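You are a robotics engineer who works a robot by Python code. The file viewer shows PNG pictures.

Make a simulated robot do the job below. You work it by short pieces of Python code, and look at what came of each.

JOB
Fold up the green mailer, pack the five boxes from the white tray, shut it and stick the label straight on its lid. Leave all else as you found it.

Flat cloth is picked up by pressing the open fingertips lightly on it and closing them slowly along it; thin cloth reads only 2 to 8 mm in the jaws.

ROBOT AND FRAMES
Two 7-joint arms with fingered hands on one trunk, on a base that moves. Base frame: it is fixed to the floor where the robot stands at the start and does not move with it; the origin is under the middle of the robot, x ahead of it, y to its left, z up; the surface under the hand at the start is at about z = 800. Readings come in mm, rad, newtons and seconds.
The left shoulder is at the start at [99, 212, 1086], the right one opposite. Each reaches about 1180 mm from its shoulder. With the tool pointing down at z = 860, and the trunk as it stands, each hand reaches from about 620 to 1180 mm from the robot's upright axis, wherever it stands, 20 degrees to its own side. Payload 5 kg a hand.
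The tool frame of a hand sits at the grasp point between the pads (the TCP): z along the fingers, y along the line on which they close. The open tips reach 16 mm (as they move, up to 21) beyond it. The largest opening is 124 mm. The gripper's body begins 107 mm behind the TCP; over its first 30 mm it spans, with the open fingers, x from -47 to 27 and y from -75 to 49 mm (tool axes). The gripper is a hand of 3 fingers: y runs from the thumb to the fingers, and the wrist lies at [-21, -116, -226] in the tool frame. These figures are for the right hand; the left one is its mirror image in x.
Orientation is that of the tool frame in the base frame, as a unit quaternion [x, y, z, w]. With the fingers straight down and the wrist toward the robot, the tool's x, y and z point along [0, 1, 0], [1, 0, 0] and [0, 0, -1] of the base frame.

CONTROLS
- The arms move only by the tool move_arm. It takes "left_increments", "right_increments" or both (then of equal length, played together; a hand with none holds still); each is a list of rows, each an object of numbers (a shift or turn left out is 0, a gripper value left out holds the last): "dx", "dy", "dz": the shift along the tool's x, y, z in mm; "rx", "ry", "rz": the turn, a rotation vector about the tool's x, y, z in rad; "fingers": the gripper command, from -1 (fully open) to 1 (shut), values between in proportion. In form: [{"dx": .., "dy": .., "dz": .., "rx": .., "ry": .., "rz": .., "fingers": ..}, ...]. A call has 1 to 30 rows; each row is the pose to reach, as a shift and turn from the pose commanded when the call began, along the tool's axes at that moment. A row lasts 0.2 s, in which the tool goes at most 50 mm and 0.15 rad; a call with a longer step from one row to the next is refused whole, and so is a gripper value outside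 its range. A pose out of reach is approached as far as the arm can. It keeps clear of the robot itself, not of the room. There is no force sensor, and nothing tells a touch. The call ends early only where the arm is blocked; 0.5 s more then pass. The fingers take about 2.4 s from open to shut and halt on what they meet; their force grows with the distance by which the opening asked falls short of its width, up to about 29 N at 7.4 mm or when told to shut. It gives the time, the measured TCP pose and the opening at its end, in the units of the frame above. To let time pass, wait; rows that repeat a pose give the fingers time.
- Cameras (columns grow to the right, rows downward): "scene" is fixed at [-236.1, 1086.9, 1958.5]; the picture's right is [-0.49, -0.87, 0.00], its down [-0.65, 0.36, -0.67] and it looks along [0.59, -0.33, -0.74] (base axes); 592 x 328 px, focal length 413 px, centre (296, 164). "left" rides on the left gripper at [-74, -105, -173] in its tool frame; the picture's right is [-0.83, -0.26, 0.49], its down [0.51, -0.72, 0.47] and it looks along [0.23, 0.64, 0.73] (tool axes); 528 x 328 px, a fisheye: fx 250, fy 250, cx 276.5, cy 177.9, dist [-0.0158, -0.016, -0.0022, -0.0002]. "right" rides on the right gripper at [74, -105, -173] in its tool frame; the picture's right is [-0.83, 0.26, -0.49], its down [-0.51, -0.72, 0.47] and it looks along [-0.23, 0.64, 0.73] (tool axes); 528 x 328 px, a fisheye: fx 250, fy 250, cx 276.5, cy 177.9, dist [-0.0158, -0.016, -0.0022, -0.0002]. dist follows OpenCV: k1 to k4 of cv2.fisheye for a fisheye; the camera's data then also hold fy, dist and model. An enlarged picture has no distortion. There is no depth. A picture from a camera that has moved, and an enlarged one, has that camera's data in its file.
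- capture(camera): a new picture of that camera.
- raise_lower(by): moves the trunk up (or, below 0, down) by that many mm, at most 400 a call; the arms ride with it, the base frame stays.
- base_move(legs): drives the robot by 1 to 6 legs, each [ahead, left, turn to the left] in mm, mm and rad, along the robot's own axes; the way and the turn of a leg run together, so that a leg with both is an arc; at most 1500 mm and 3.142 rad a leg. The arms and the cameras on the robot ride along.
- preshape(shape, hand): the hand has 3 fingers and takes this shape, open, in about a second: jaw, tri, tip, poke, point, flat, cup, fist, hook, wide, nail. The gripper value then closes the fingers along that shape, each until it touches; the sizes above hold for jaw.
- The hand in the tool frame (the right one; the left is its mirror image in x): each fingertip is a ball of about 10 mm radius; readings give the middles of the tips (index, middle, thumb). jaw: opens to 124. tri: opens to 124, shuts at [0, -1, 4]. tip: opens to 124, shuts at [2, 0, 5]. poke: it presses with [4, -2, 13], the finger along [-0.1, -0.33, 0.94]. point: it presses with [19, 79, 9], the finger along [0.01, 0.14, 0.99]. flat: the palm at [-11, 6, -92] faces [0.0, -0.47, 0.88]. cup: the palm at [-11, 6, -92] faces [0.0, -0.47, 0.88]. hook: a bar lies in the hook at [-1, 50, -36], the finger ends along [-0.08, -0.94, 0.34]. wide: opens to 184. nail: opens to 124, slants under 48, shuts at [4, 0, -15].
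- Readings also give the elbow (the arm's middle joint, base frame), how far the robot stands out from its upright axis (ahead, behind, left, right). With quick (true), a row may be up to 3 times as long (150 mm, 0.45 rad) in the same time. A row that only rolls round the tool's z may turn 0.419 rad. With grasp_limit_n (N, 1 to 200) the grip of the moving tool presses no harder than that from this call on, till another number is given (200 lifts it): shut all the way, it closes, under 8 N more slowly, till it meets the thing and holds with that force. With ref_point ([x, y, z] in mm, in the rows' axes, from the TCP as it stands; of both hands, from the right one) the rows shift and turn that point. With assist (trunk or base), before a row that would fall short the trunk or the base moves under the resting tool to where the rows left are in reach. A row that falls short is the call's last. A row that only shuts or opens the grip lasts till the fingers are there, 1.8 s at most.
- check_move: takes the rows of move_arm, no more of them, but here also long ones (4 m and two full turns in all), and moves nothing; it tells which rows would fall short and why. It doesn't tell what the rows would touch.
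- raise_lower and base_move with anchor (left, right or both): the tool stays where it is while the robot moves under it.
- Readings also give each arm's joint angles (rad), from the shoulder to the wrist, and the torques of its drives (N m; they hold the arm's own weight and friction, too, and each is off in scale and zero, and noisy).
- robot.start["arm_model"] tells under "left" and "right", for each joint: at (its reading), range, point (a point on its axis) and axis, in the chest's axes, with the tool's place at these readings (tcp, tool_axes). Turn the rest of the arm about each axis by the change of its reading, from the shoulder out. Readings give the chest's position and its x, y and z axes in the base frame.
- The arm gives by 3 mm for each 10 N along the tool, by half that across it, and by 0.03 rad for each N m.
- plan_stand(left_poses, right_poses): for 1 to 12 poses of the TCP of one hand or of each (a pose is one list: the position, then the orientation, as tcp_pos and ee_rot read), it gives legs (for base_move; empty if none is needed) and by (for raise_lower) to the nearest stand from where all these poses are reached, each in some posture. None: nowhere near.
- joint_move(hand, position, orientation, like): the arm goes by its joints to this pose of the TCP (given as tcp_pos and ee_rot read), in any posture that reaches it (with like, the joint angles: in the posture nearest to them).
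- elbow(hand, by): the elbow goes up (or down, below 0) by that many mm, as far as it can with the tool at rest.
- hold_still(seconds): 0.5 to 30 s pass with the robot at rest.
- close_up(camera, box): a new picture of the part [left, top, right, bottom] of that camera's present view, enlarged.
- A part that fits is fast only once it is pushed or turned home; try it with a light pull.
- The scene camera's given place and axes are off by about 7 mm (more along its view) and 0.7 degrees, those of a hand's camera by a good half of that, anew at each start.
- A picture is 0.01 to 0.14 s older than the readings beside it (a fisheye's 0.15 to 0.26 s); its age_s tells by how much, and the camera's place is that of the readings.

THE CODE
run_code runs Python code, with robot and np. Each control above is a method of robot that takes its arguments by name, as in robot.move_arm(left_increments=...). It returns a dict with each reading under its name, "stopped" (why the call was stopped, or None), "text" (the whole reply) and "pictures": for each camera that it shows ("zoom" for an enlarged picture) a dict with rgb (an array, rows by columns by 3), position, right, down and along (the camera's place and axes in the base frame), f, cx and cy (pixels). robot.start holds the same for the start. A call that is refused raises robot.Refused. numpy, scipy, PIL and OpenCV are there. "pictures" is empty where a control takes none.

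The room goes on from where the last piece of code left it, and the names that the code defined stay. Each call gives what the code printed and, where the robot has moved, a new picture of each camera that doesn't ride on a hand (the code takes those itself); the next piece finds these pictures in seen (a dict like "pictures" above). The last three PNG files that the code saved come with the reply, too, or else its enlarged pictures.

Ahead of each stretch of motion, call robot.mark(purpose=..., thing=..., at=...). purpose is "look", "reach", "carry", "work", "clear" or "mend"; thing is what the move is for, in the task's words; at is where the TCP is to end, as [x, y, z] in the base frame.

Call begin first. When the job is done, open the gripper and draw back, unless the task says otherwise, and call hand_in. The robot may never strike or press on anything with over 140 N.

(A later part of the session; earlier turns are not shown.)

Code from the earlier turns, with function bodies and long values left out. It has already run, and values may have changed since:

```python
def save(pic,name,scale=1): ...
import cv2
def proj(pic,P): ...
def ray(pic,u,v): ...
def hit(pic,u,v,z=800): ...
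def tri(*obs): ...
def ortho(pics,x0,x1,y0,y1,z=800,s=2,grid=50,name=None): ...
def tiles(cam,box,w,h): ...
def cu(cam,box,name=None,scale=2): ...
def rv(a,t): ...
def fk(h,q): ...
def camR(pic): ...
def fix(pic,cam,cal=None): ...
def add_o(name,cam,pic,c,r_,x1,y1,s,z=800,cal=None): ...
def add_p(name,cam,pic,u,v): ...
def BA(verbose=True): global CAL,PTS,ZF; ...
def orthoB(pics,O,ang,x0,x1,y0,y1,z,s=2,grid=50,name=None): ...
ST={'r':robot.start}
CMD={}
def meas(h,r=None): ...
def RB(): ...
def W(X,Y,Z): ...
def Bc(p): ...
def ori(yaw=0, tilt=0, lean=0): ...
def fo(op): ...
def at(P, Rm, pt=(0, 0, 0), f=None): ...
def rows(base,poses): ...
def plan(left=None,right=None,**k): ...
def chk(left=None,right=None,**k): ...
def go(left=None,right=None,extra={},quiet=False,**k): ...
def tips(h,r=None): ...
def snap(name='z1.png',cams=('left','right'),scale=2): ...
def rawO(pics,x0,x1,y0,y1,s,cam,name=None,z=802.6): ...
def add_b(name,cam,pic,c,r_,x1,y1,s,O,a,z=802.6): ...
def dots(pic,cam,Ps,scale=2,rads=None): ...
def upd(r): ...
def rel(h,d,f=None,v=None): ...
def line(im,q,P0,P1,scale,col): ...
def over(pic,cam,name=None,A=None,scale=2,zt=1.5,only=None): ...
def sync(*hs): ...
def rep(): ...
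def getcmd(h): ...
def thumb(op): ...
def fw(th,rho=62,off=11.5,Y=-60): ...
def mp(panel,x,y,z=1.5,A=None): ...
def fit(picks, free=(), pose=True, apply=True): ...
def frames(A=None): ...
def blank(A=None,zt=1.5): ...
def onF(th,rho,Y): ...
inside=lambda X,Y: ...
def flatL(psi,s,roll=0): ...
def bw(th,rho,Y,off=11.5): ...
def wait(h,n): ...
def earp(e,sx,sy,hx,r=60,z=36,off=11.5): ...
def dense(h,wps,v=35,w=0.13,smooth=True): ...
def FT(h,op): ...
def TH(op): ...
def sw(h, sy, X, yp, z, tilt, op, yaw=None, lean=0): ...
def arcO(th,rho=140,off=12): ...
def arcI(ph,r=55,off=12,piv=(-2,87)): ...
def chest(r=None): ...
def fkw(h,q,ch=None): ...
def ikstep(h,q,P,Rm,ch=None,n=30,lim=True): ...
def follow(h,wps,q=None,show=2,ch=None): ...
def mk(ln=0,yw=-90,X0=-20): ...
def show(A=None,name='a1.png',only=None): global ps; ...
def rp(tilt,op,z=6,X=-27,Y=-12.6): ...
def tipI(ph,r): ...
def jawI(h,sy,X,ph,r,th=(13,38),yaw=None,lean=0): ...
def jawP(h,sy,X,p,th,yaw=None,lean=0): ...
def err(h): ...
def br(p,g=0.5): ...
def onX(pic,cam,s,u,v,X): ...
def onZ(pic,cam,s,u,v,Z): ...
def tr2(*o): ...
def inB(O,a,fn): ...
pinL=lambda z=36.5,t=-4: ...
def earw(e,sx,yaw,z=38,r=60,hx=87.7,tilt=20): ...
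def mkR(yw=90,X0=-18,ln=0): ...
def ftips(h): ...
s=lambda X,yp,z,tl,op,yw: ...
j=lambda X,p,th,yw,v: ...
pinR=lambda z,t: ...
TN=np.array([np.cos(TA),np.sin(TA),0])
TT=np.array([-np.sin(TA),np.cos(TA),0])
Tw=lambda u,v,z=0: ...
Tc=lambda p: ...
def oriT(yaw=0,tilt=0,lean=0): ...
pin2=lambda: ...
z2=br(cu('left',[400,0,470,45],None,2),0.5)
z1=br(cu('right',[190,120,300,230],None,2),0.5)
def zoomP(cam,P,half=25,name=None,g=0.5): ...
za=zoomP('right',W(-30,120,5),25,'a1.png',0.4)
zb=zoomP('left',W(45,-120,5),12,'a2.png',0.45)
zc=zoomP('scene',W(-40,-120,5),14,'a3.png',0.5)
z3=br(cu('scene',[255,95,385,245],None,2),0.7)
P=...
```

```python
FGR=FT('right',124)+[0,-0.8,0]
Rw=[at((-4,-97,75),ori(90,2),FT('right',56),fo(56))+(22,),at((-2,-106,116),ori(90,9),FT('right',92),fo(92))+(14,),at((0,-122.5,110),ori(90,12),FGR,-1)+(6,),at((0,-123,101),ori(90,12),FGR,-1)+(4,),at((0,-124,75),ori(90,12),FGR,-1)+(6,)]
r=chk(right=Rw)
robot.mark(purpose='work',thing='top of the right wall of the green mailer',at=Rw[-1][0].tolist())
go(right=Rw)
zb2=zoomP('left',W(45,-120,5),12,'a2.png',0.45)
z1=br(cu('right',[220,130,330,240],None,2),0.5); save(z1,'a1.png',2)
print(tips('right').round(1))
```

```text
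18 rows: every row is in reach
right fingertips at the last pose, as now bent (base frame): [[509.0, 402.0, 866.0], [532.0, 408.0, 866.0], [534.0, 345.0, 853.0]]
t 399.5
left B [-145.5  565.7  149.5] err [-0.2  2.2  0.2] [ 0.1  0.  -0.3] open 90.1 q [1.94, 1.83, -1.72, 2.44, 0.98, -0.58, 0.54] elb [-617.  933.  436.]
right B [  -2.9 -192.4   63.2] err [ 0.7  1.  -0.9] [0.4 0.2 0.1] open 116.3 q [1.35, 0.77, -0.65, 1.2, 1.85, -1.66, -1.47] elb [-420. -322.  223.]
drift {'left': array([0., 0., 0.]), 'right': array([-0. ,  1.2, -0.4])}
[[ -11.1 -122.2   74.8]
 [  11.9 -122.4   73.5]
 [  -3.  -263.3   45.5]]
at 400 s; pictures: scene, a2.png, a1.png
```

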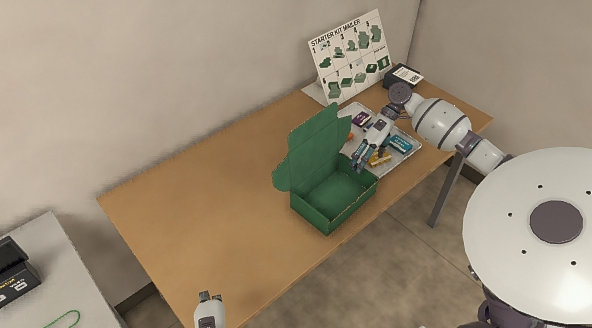

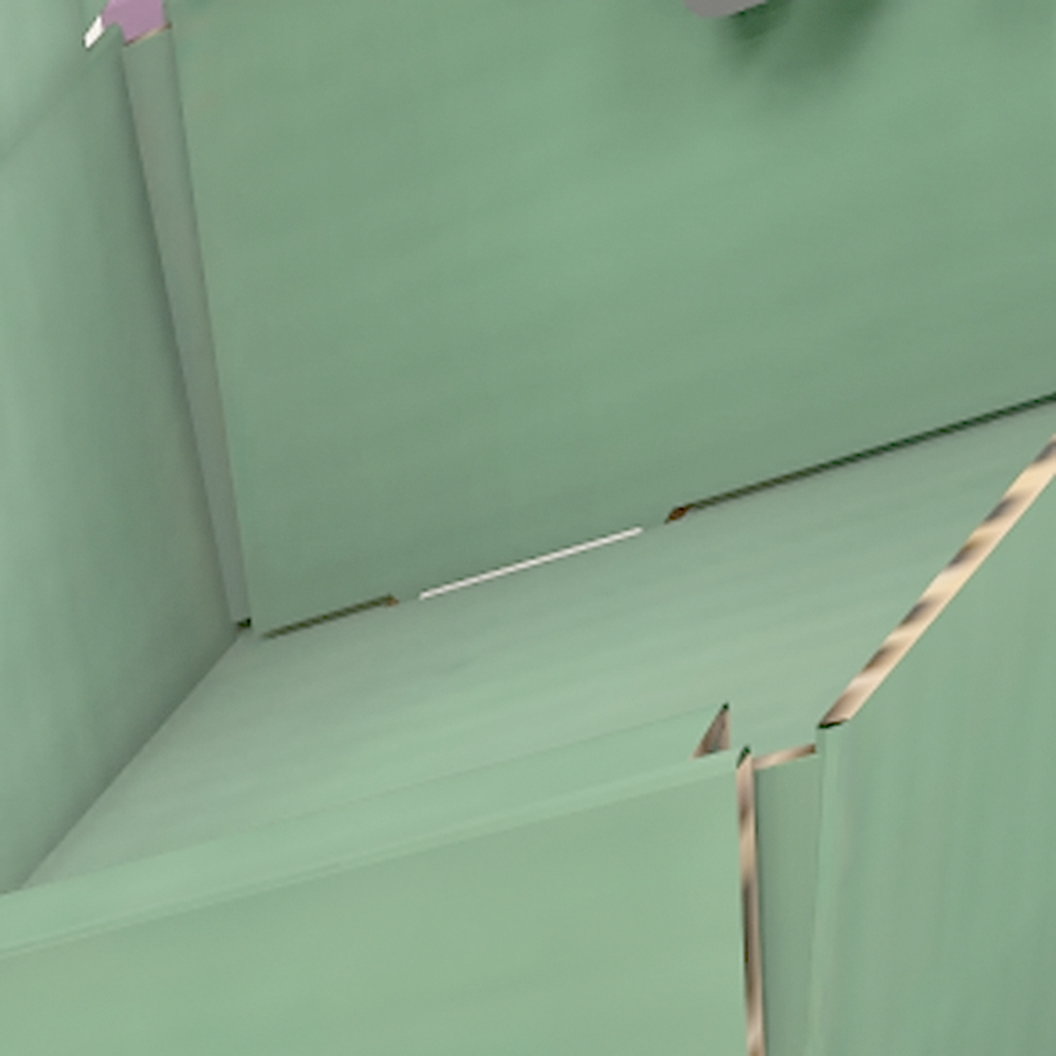

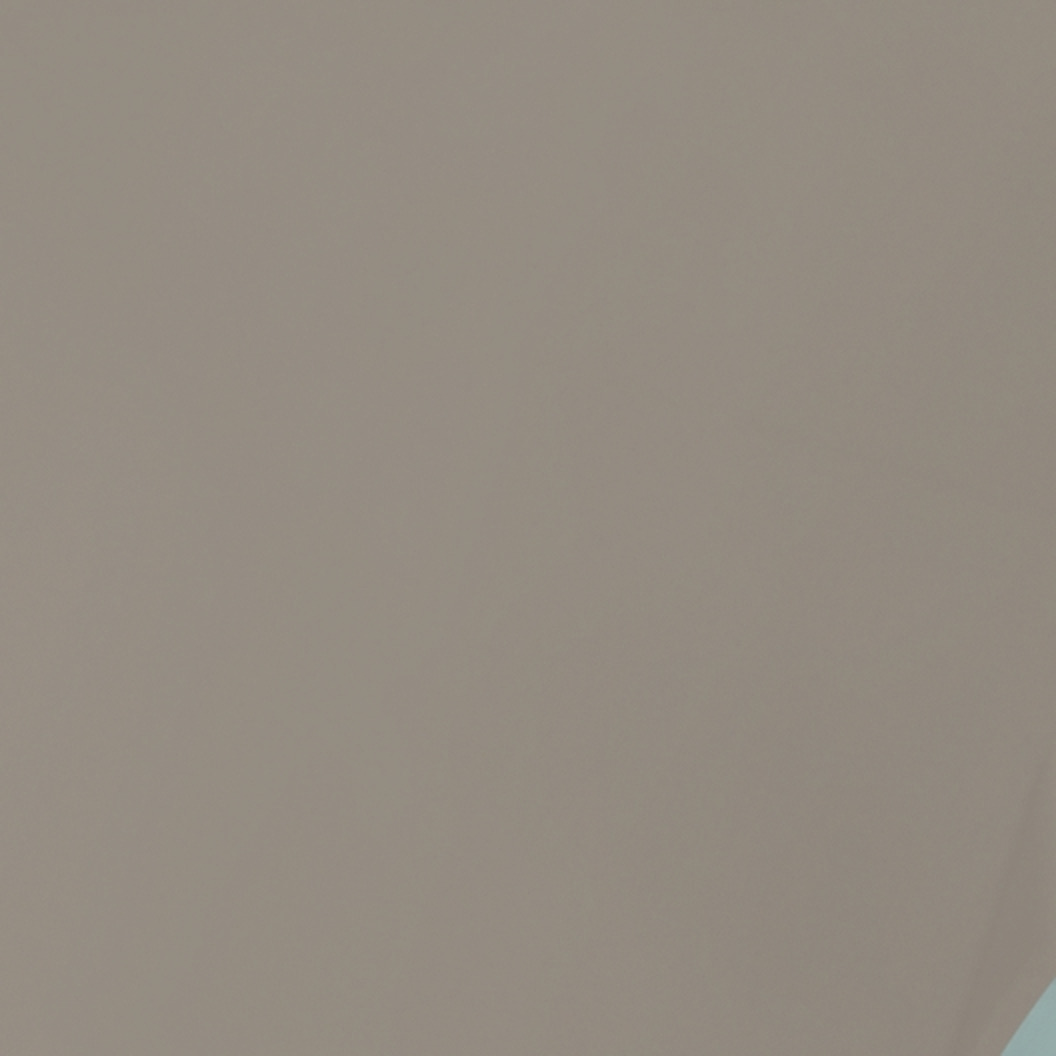

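```python
z3=br(cu('scene',[255,95,400,245],None,2),0.7); over(z3,'scene','a3.png',only=['base','F','lid','oR','oL'])
z2=br(cu('left',[380,0,490,90],None,2),0.5); save(z2,'a1.png',2)
p=robot.capture(camera='right')['pictures']['right']; save(p,'a2.png',2)
print(ST['r']['text'])
```

```text
time_s: 399.5
left_tcp_pos: [188.4, 1070.0, 949.5]
left_ee_rot: [0.773, 0.625, 0.066, 0.081]
left_opening: 90.1
left_shape: jaw
left_fingertips: [[-7.7, 54.5, 4.6], [15.1, 55.2, 5.0], [0.2, -56.1, 3.7]]
left_joint angles: [1.937, 1.834, -1.721, 2.435, 0.981, -0.583, 0.539]
left_joint torques: [7.66, 1.79, 14.66, 2.44, -0.41, 1.31, -0.14]
left_elbow: [-363.6, 1300.2, 1235.6]
right_tcp_pos: [525.7, 376.2, 863.2]
right_ee_rot: [-0.133, 0.985, 0.107, -0.016]
right_opening: 116.3
right_shape: jaw
right_fingertips: [[8.1, 71.1, 3.8], [-14.9, 70.6, 5.0], [0.2, -73.0, 2.0]]
right_joint angles: [1.347, 0.771, -0.654, 1.196, 1.847, -1.66, -1.468]
right_joint torques: [40.04, 13.49, 13.86, 5.8, 1.38, 0.26, 0.57]
right_elbow: [157.8, 141.6, 1023.0]
right joints allow a turn about the tool's z of: [4.189, -1.571]
trunk travel left (down, up): [-427.0, 137.0]
robot x, y, heading: [-263.8, 623.0, 0.112]
stands out: [854.0, 261.0, 765.0, 633.0]
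chest position: [-209.4, 630.5, 1242.1]
chest axes: [[0.879, 0.1007, -0.4661], [-0.1138, 0.9935, 0.0001], [0.4631, 0.053, 0.8847]]
at 400 s; pictures: a3.png, a1.png, a2.png
```

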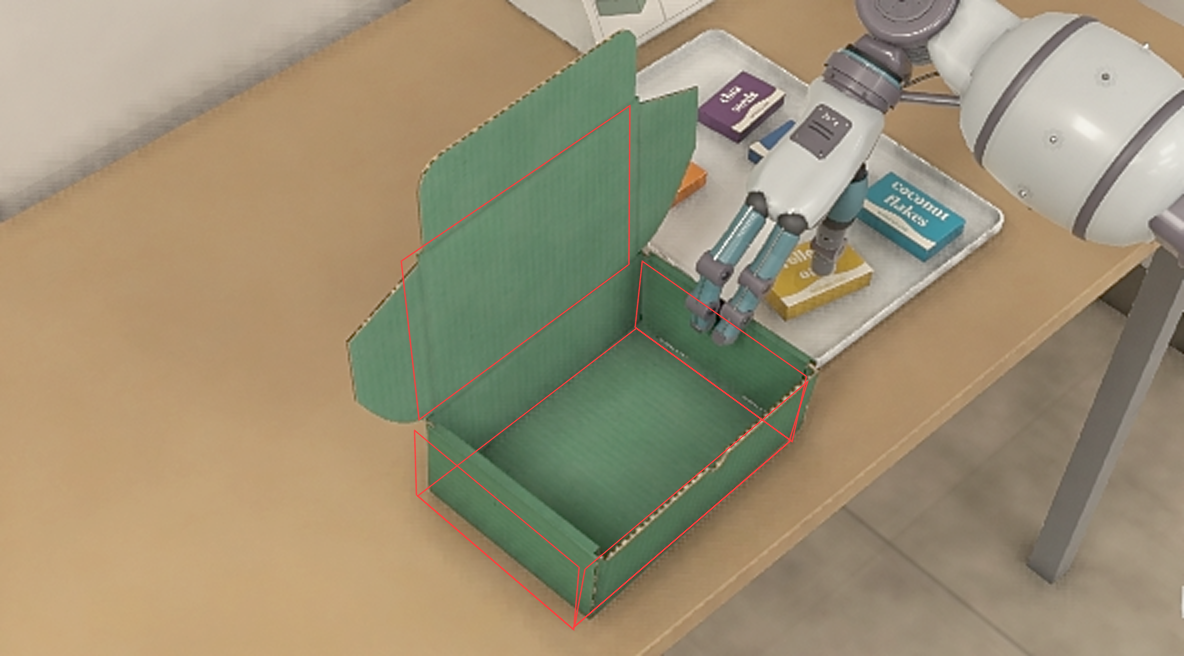

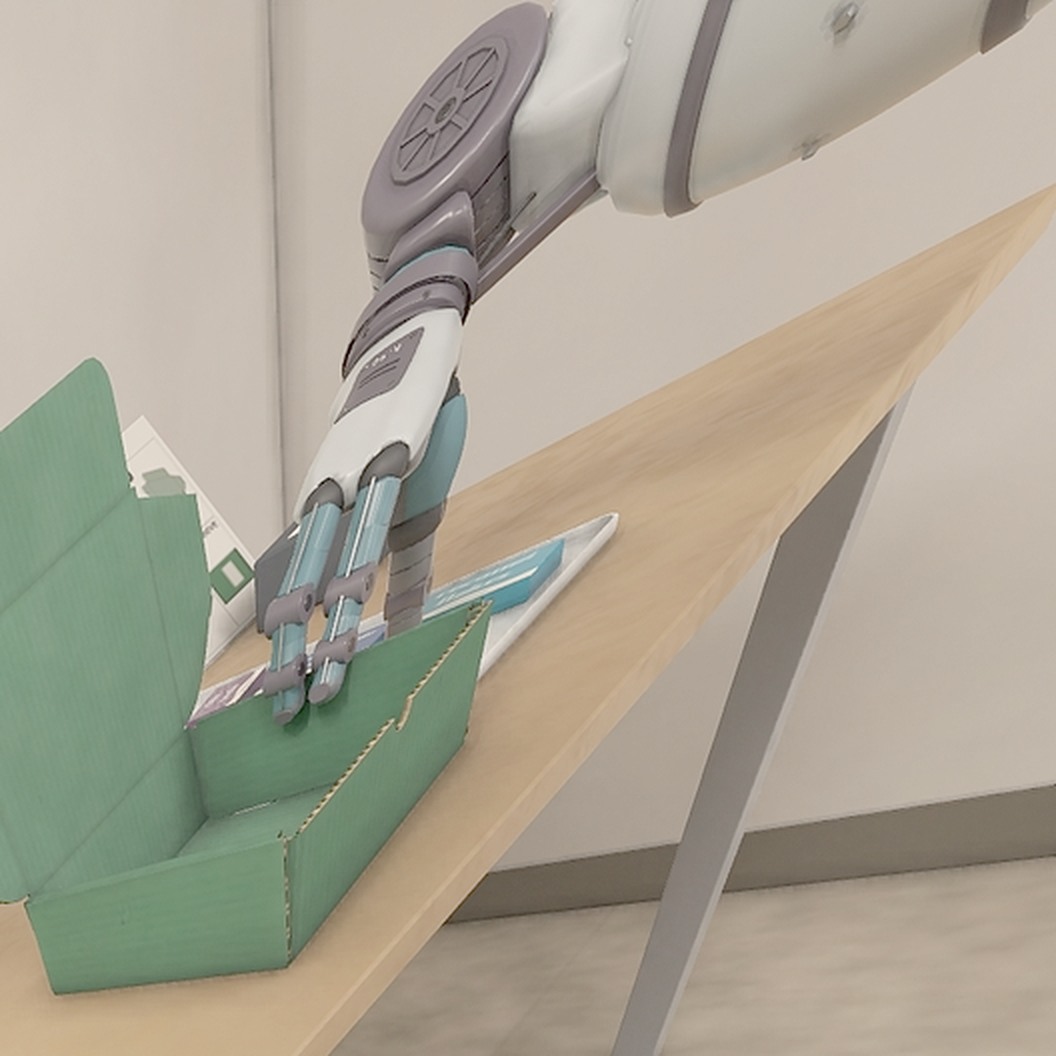

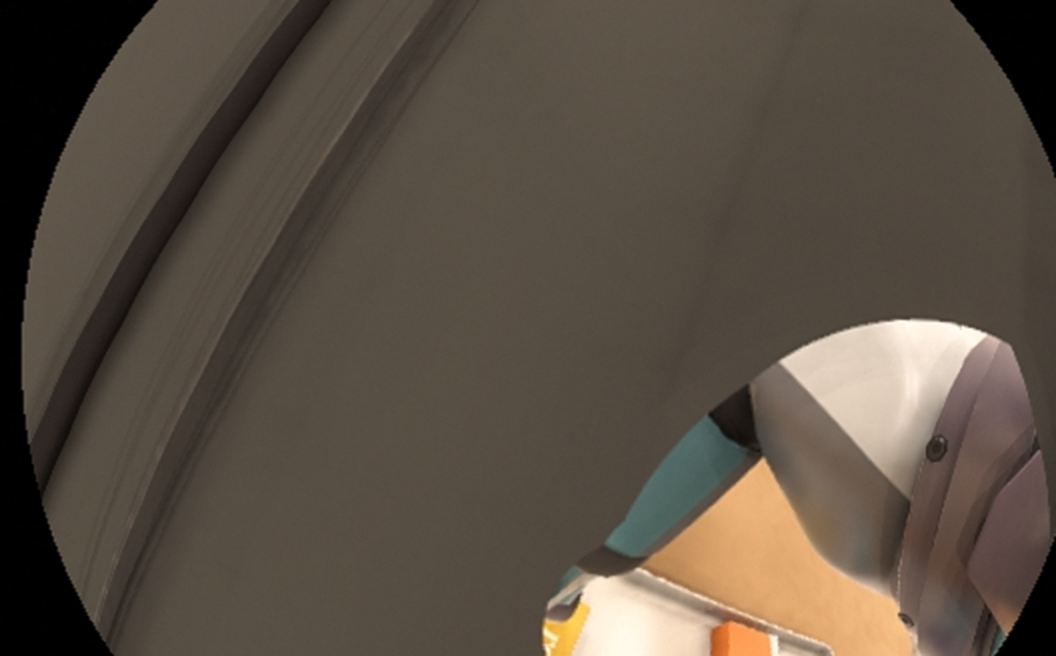

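```python
zc=br(cu('scene',[335,150,385,200],None,2),0.6); save(zc,'a3.png',2)
zl=br(cu('left',[405,5,465,65],None,2),0.5); save(zl,'a1.png',2)
```

```text
at 400 s; pictures: a3.png, a1.png
```

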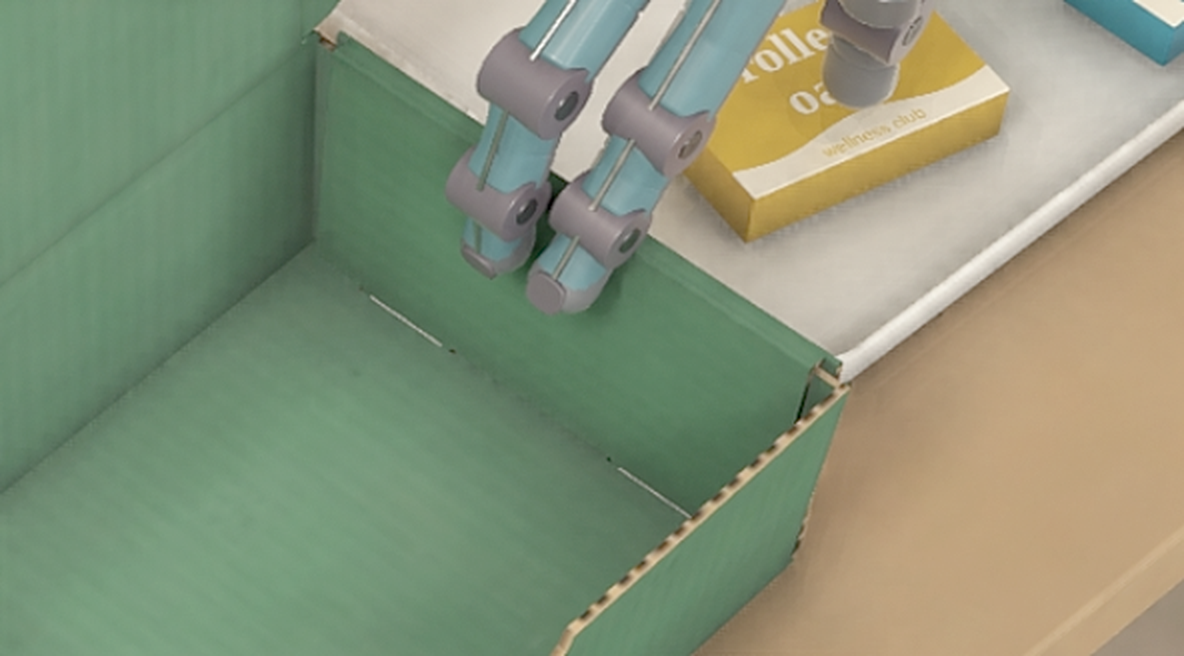

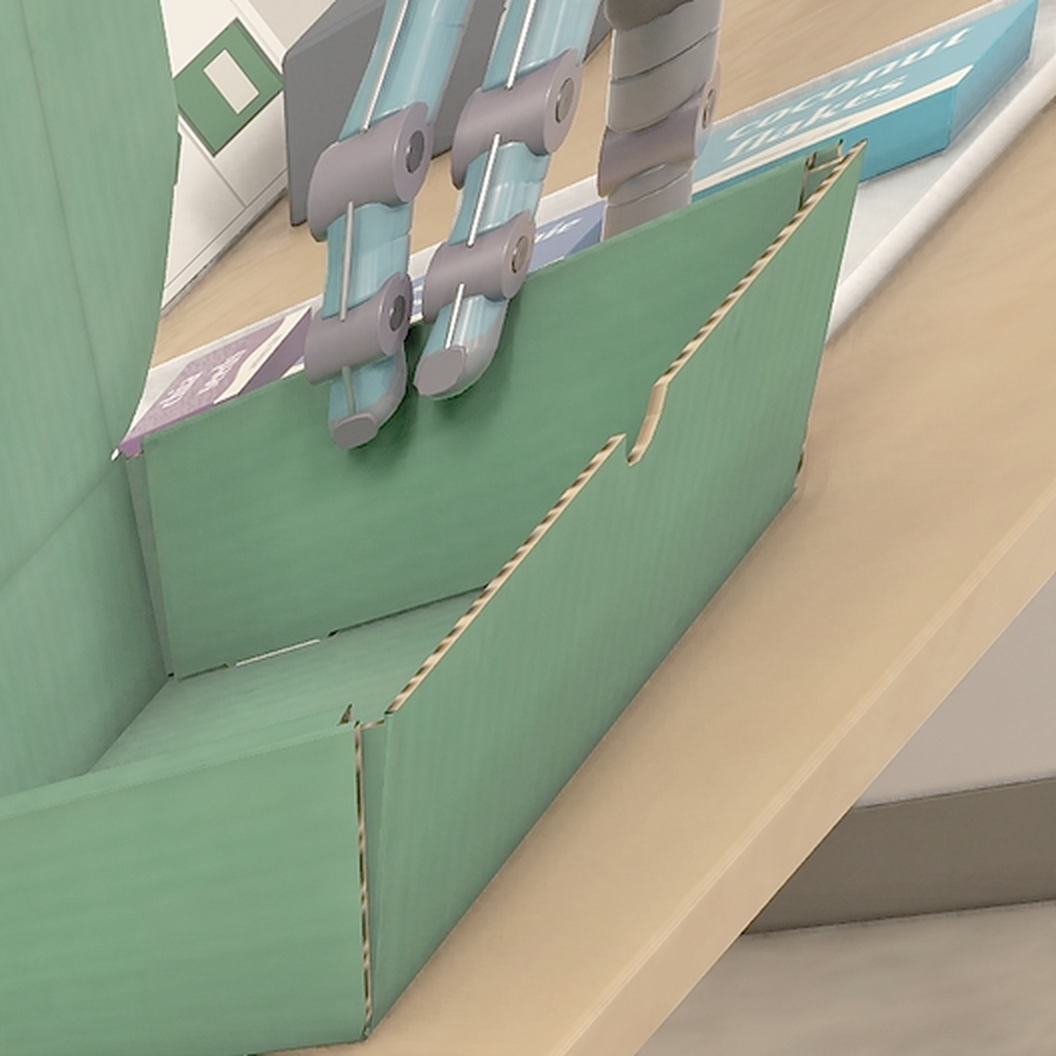

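```python
P=[(zc,'scene',2,361,288,'base',62,-120,3),(zc,'scene',2,453,351,'base',27.5,-120,3),(zc,'scene',2,609,459,'base',-27.5,-120,3),(zc,'scene',2,849,386,'F',-165.5,-126.5,0),(zc,'scene',2,793,561,'base',-86,-127,0),
(zl,'left',2,227,667,'base',62,-120,3),(zl,'left',2,333,634,'base',27.5,-120,3),(zl,'left',2,866,141,'F',-165.5,-126.5,0),(zl,'left',2,797,488,'base',-86,-127,0),(zl,'left',2,386,713,'F',-165.5,126.5,1.5),(zl,'left',2,366,1040,'base',-86,129,0),
(z3,'scene',2,589,616,'base',-86,129,0),(z3,'scene',2,429,488,'base',86,129,0),(z3,'scene',2,637,99,'lid',330.5,-118,3),(z3,'scene',2,418,256,'lid',330.5,118,3)]
fit(P,free=('F','B'))
print(tips('right').round(1))
print('spine front inner',tr2((zc,'scene',2,816,367),(zl,'left',2,805,153)),'rear inner',tr2((zc,'scene',2,334,44),(zl,'left',2,143,437)))
for t in tips('right')[:2]: print(proj(fix(zc,'scene'),W(*t))*2,proj(fix(zl,'left'),W(*t))*2)
```

```text
shift [ -0.1 -14.5   1.3] {'F': 85.4, 'B': 85.0} res [0.8 0.4 0.7 1.3 1.7 2.  1.1 1.4 1.  1.1 0.9 3.5 1.3 2.1 0.7]
pose [481.5 548.5 800. ] 16.61829571164643
[[ -13.5 -107.4   74.8]
 [   9.5 -108.1   73.5]
 [  -8.7 -248.6   45.5]]
spine front inner (array([ -82.4, -122.3,   85. ]), array([0.5, 0.5])) rear inner (array([  82.4, -123.2,   84.3]), array([0.4, 0.4]))
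[566.8 281.9] [457.  357.5]
[501.2 238.6] [367.9 397.5]
at 400 s; pictures: none, as the robot has not moved
```

```python
Rw=[at((0,-106,100),ori(90,12),FGR,-1)+(14,),at((0,-114,107),ori(90,12),FGR,-1)+(10,),at((0,-125,103),ori(90,12),FGR,-1)+(6,),at((0,-125,96),ori(90,12),FGR,-1)+(3,)]
robot.mark(purpose='mend',thing='top of the right wall of the green mailer',at=Rw[-1][0].tolist())
go(right=Rw,quiet=True); print(tips('right').round(1),err('right'))
e=tips('right')[:2,1].mean()+124.5; print(e)
go(right=[at((0,-125-np.clip(e,-2,2),72),ori(90,12),FGR,-1)+(5,)])
zb2=zoomP('left',W(45,-120,5),12,'a2.png',0.45)
zl=br(cu('left',[405,5,465,65],None,2),0.5); save(zl,'a1.png',2)
print(tips('right').round(1))
```

```text
[[  -9.2 -127.4   95.6]
 [  14.1 -124.9   96.6]
 [  -1.5 -267.    69. ]] [ 2.4 -0.4  0.6]
-1.6167994324086834
t 403.5
left B [-133.8  583.3  148. ] err [-2.2  2.  -1.3] [ 0.1  0.  -0.3] open 90.1 q [1.94, 1.83, -1.72, 2.43, 0.98, -0.58, 0.54] elb [-590.  962.  440.]
right B [  -2.6 -194.7   74.2] err [ 0.8  0.3 12.8] [ 3.  -0.7  0.1] open 118.5 q [1.38, 0.76, -0.64, 1.11, 1.87, -1.71, -1.54] elb [-420. -295.  228.]
drift {'left': array([0., 0., 0.]), 'right': array([ 0.1, -1.1, -0.1])}
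[[ -11.7 -121.4   90.4]
 [  12.7 -120.2   89.8]
 [  -2.4 -264.7   53.4]]
at 404 s; pictures: scene, a2.png, a1.png
```

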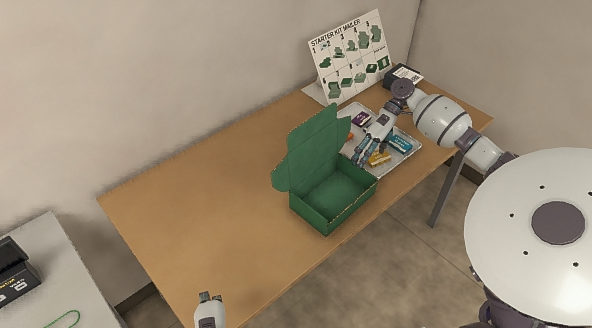

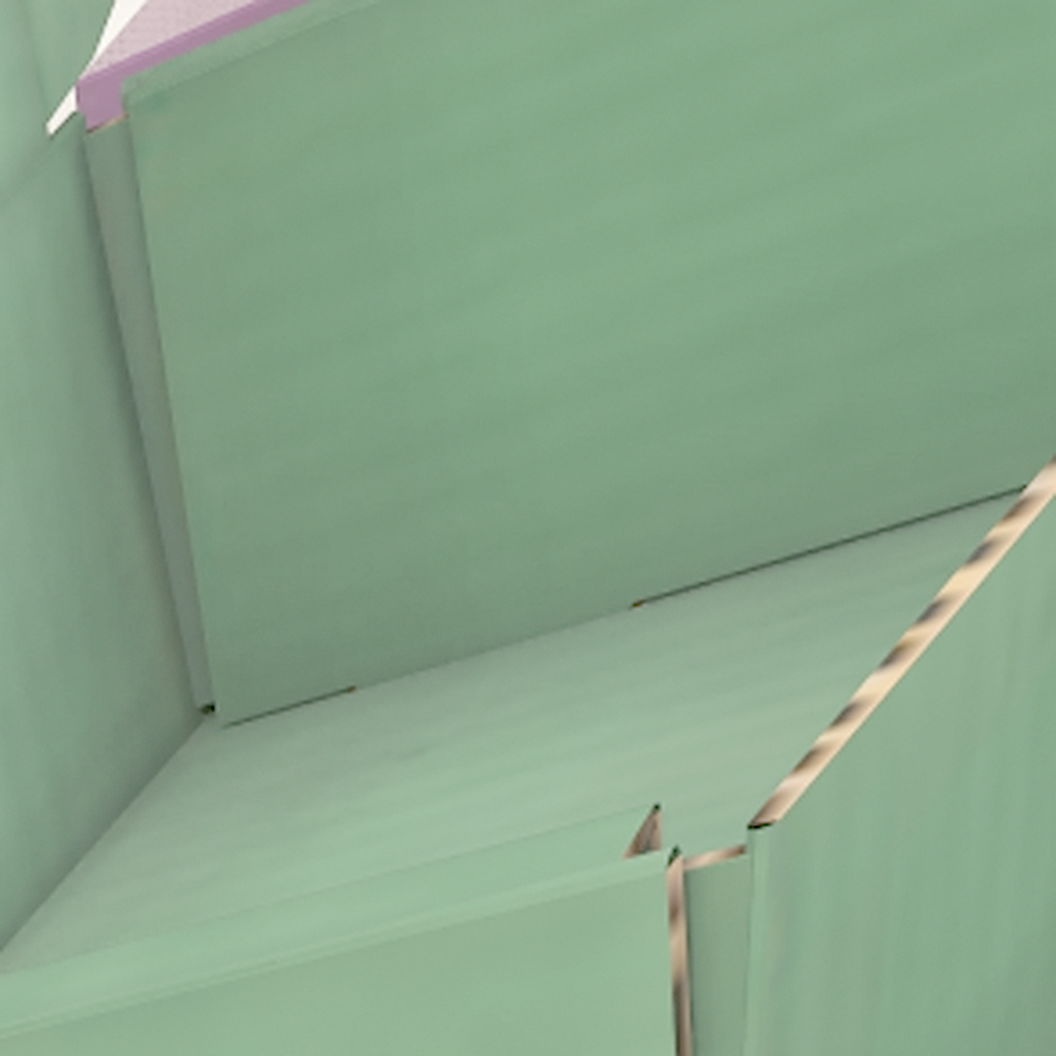

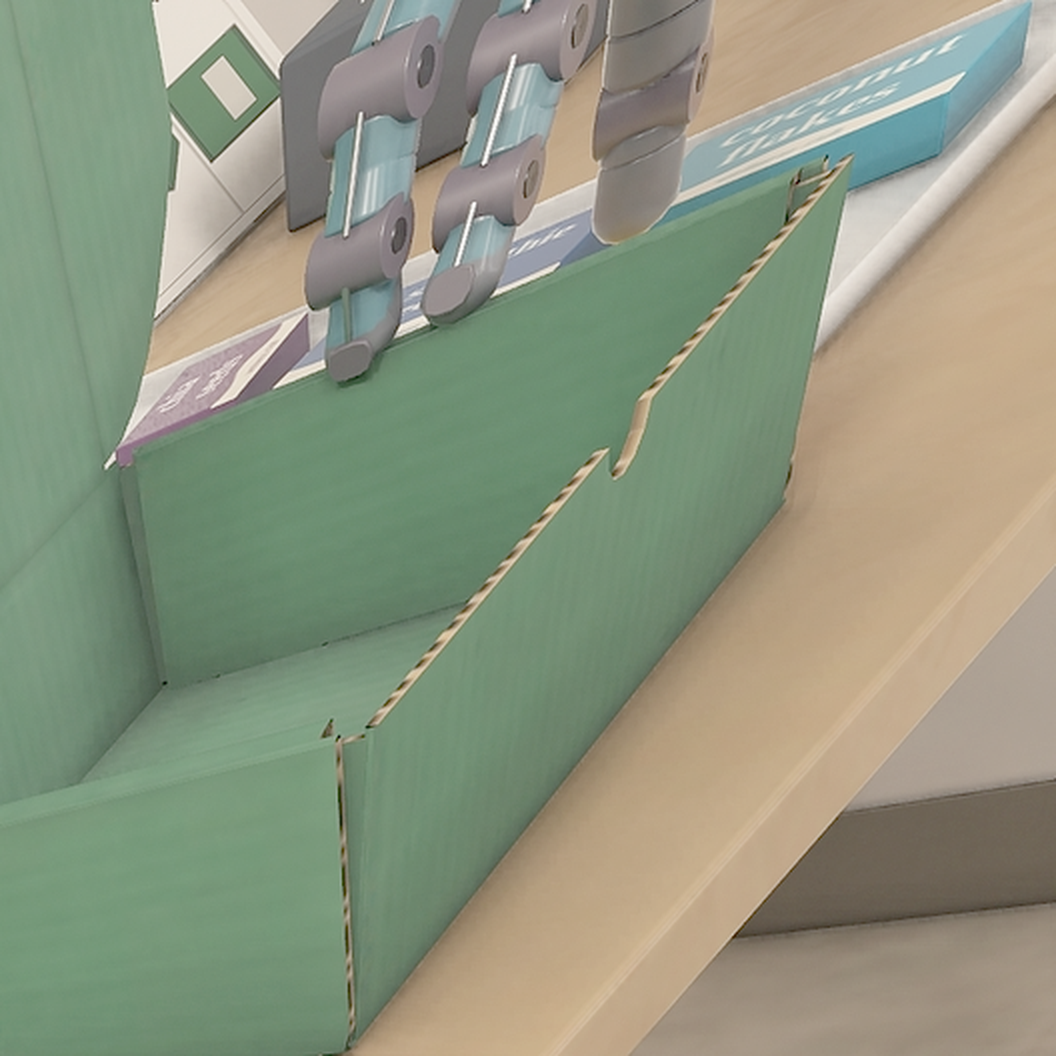

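```python
Rw=[at((0,-122,102),ori(90,12),FGR,-1)+(14,),at((-15,-135,150),ori(86,6),FT('right',96),fo(96))]
robot.mark(purpose='clear',thing='right wall of the green mailer',at=Rw[-1][0].tolist())
go(right=Rw)
zb2=zoomP('left',W(45,-120,5),12,'a2.png',0.45)
z3=br(cu('scene',[255,95,400,245],None,2),0.7); over(z3,'scene','a3.png',only=['base','F','lid','oR','oL'])
```

```text
t 405.5
left B [-132.3  584.3  148. ] err [-0.7  3.  -1.3] [ 0.   0.1 -0.3] open 90.1 q [1.94, 1.83, -1.72, 2.44, 0.98, -0.58, 0.54] elb [-590.  962.  440.]
right B [ -22.  -193.4  148.5] err [ 0.7 -0.3  0.7] [0.  0.  0.2] open 96.7 q [1.42, 0.85, -0.65, 1.35, 1.82, -1.69, -1.29] elb [-443. -327.  259.]
drift {'left': array([0., 0., 0.]), 'right': array([-0.1, -0.4, -0.5])}
at 406 s; pictures: scene, a2.png, a3.png
```

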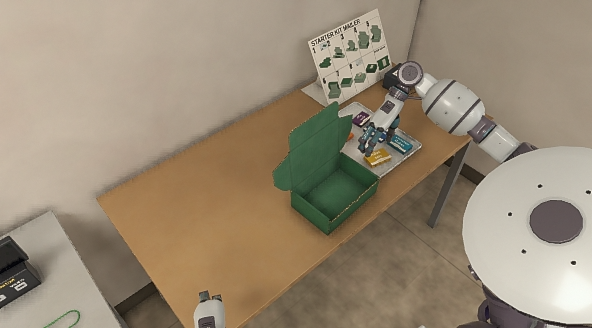

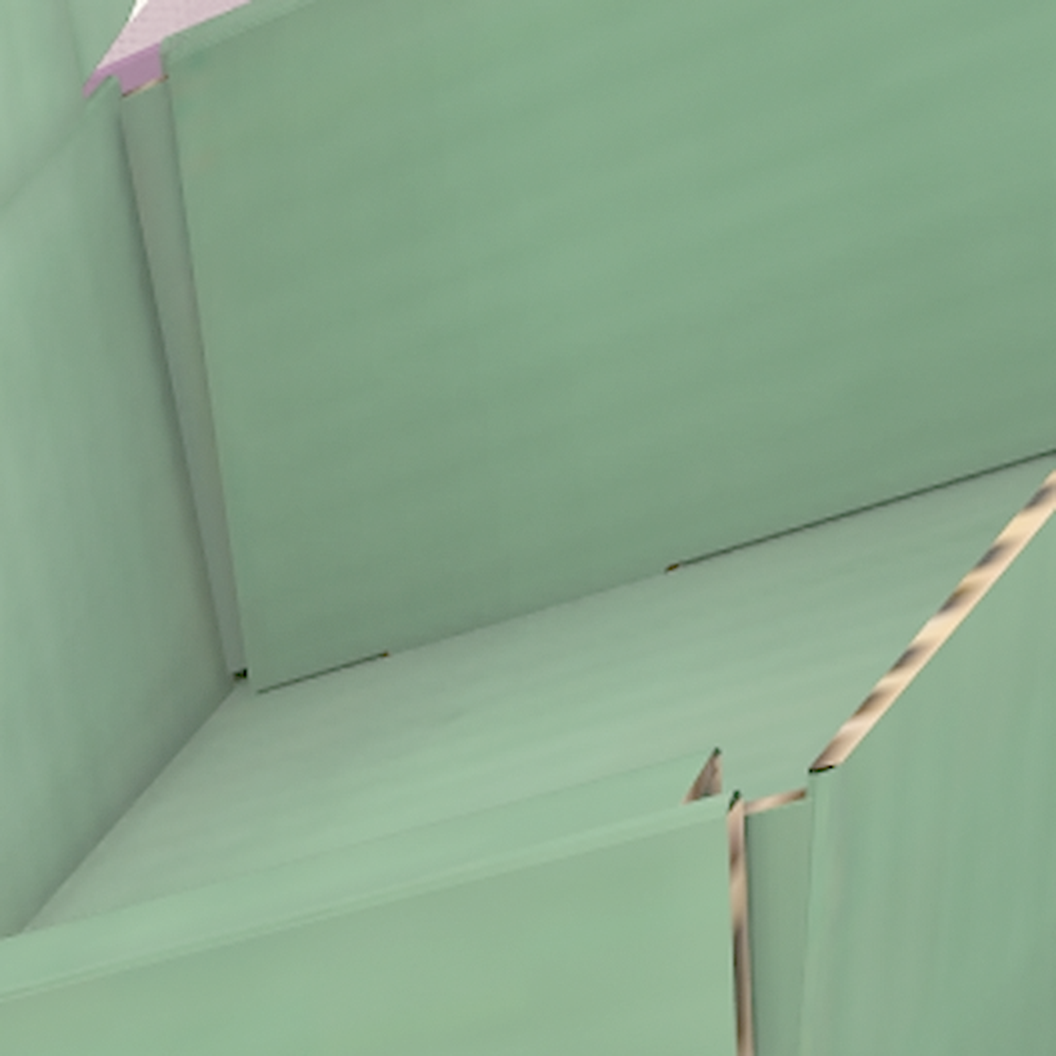

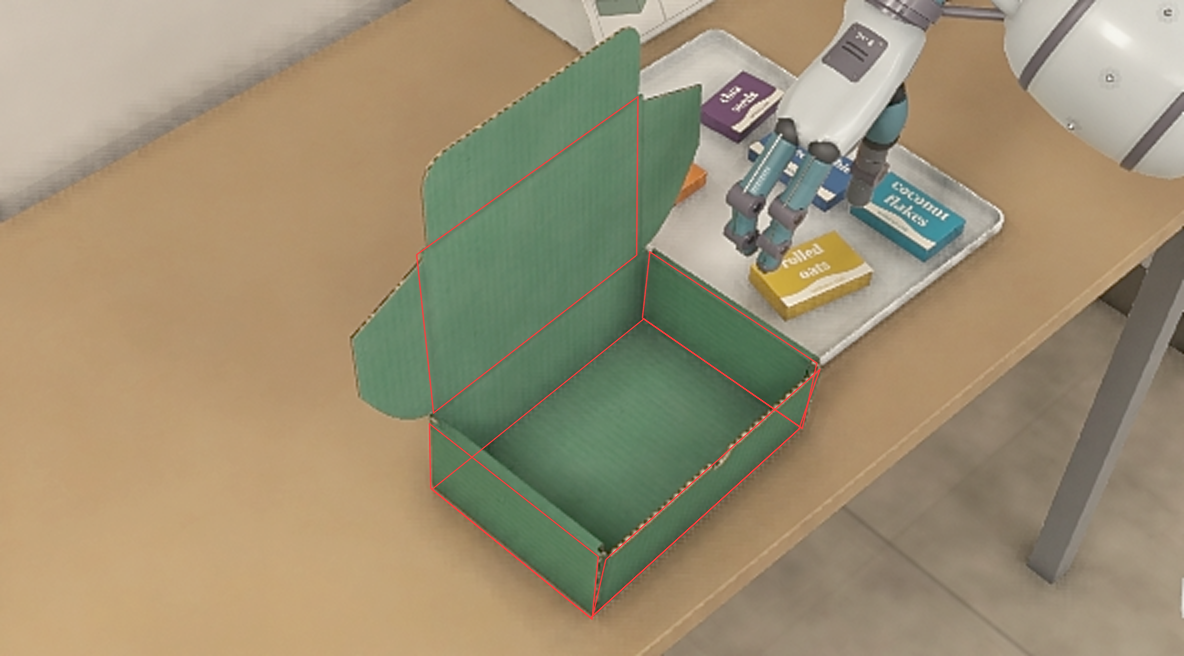

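```python
sc=robot.capture(camera='scene')['pictures']['scene']
z3=br(cu('scene',[400,90,560,250],None,2),0.8); save(z3,'a3.png',2)
z4=br(cu('scene',[372,50,436,104],None,2),0.7); save(z4,'a2.png',2)
q=fix(sc,'scene')
for u,v in [(493,118),(97,198),(385,60)]: print(Tc(hit(q,u,v,800)).round(0))
```

```text
[  -6. -994.    0.]
[699. 435.   0.]
[ 578. -989.    0.]
at 406 s; pictures: a3.png, a2.png
```

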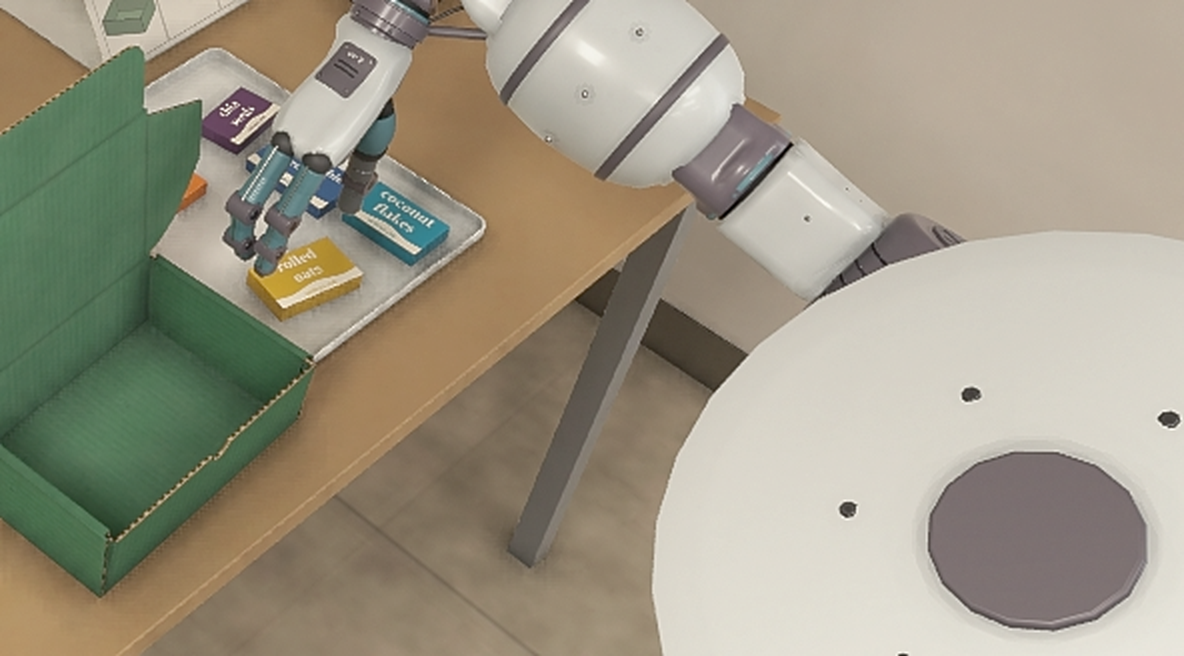

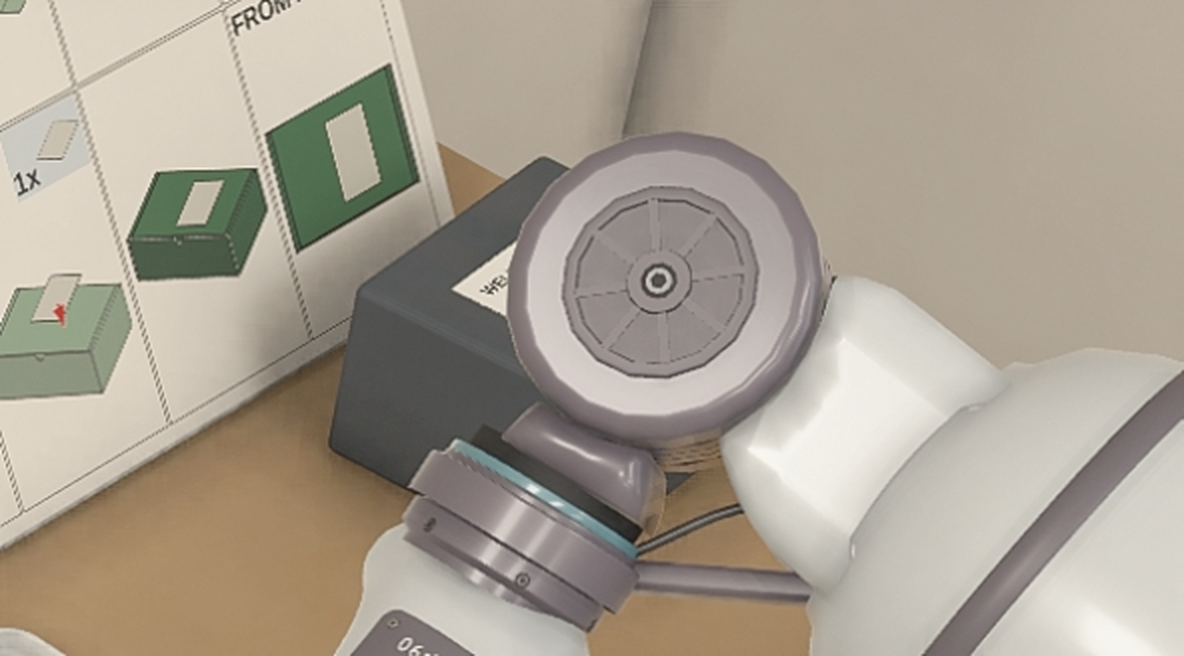

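```python
q=fix(z3,'scene')
for u,v in [(577,300),(645,347),(715,392)]: print(Tc(hit(q,u/2,v/2,0)).round(0))
z5=cu('scene',[364,50,398,84],None,2); save(br(z5,0.7),'a1.png',2)
print(z5['rgb'].shape)
```

```text
[  270. -1398.  -800.]
[  144. -1393.  -800.]
[   23. -1394.  -800.]
(328, 592, 3)
at 406 s; pictures: a1.png
```

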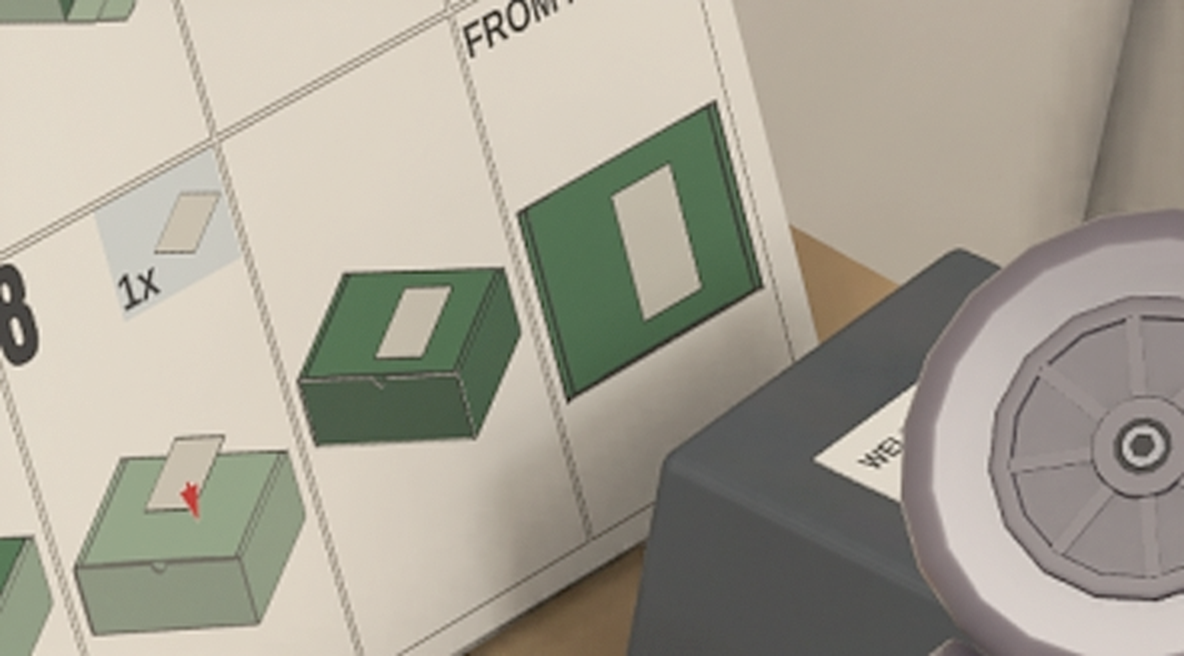

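```python
src=np.float32([[517,212],[716,100],[764,287],[569,403]]); dst=np.float32([[86,129.5],[86,-129.5],[-86,-129.5],[-86,129.5]])
H=cv2.getPerspectiveTransform(src,dst)
lab=cv2.perspectiveTransform(np.float32([[[611,196],[669,163],[703,288],[645,323]]]),H)[0]; print(lab.round(1),lab.mean(0))
src=np.float32([[344,273],[504,268],[461,372],[299,380]])
H=cv2.getPerspectiveTransform(src,dst)
lab=cv2.perspectiveTransform(np.float32([[[404,288],[452,286],[423,356],[375,359]]]),H)[0]; print(lab.round(1),lab.mean(0))
```

```text
[[ 57.1  20.1]
 [ 57.2 -56. ]
 [-57.8 -57.6]
 [-58.4  19.8]] [ -0.5 -18.4]
[[ 58.1  22.6]
 [ 58.7 -55. ]
 [-56.2 -55.1]
 [-57.5  21.5]] [  0.8 -16.5]
at 406 s; pictures: none, as the robot has not moved
```

```python
hd=ST['r']['robot x, y, heading'][2]; d=-370*TT+10*TN
leg=[float(d@[np.cos(hd),np.sin(hd),0]),float(d@[-np.sin(hd),np.cos(hd),0]),0.0]; print(leg)
robot.mark(purpose='reach',thing='five boxes in the white tray',at=(CMD['right'][0]+d).tolist())
r=upd(robot.base_move(legs=[leg])); print(r['stopped'],r['robot x, y, heading'],r['stands out']); rep()
print(Tc(np.array(r['robot x, y, heading'][:2]+[800])),Bc(r['chest position']))
show(only=['base','F','lid','oL','oR'])
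z3=br(cu('scene',[255,60,450,245],None,2),0.7); over(z3,'scene','a3.png',only=['base','F','lid','oR','oL'])
```

```text
[53.62964962289028, -366.2292460759054, 0.0]
None [-169.4, 260.4, 0.123] [835.0, 261.0, 765.0, 649.0]
t 409.5
left B [-147.   215.8  149.3] err [ 0.1  1.1 -0. ] [-0.1 -0.   0.1] open 90.1 q [1.94, 1.83, -1.72, 2.43, 0.98, -0.58, 0.54] elb [-609.  590.  437.]
right B [ -29.7 -559.6  148. ] err [ 0.6  0.8 -1.4] [ 0. -0. -0.] open 95.5 q [1.42, 0.85, -0.65, 1.35, 1.82, -1.69, -1.29] elb [-448. -699.  258.]
drift {'left': array([ -15.5, -366.6,    0. ]), 'right': array([  -7.6, -367.2,    1.7])}
[-563.1 -315.3    0. ] [-650.9  -97.3  441.7]
at 409 s; pictures: scene, a1.png, a3.png
```

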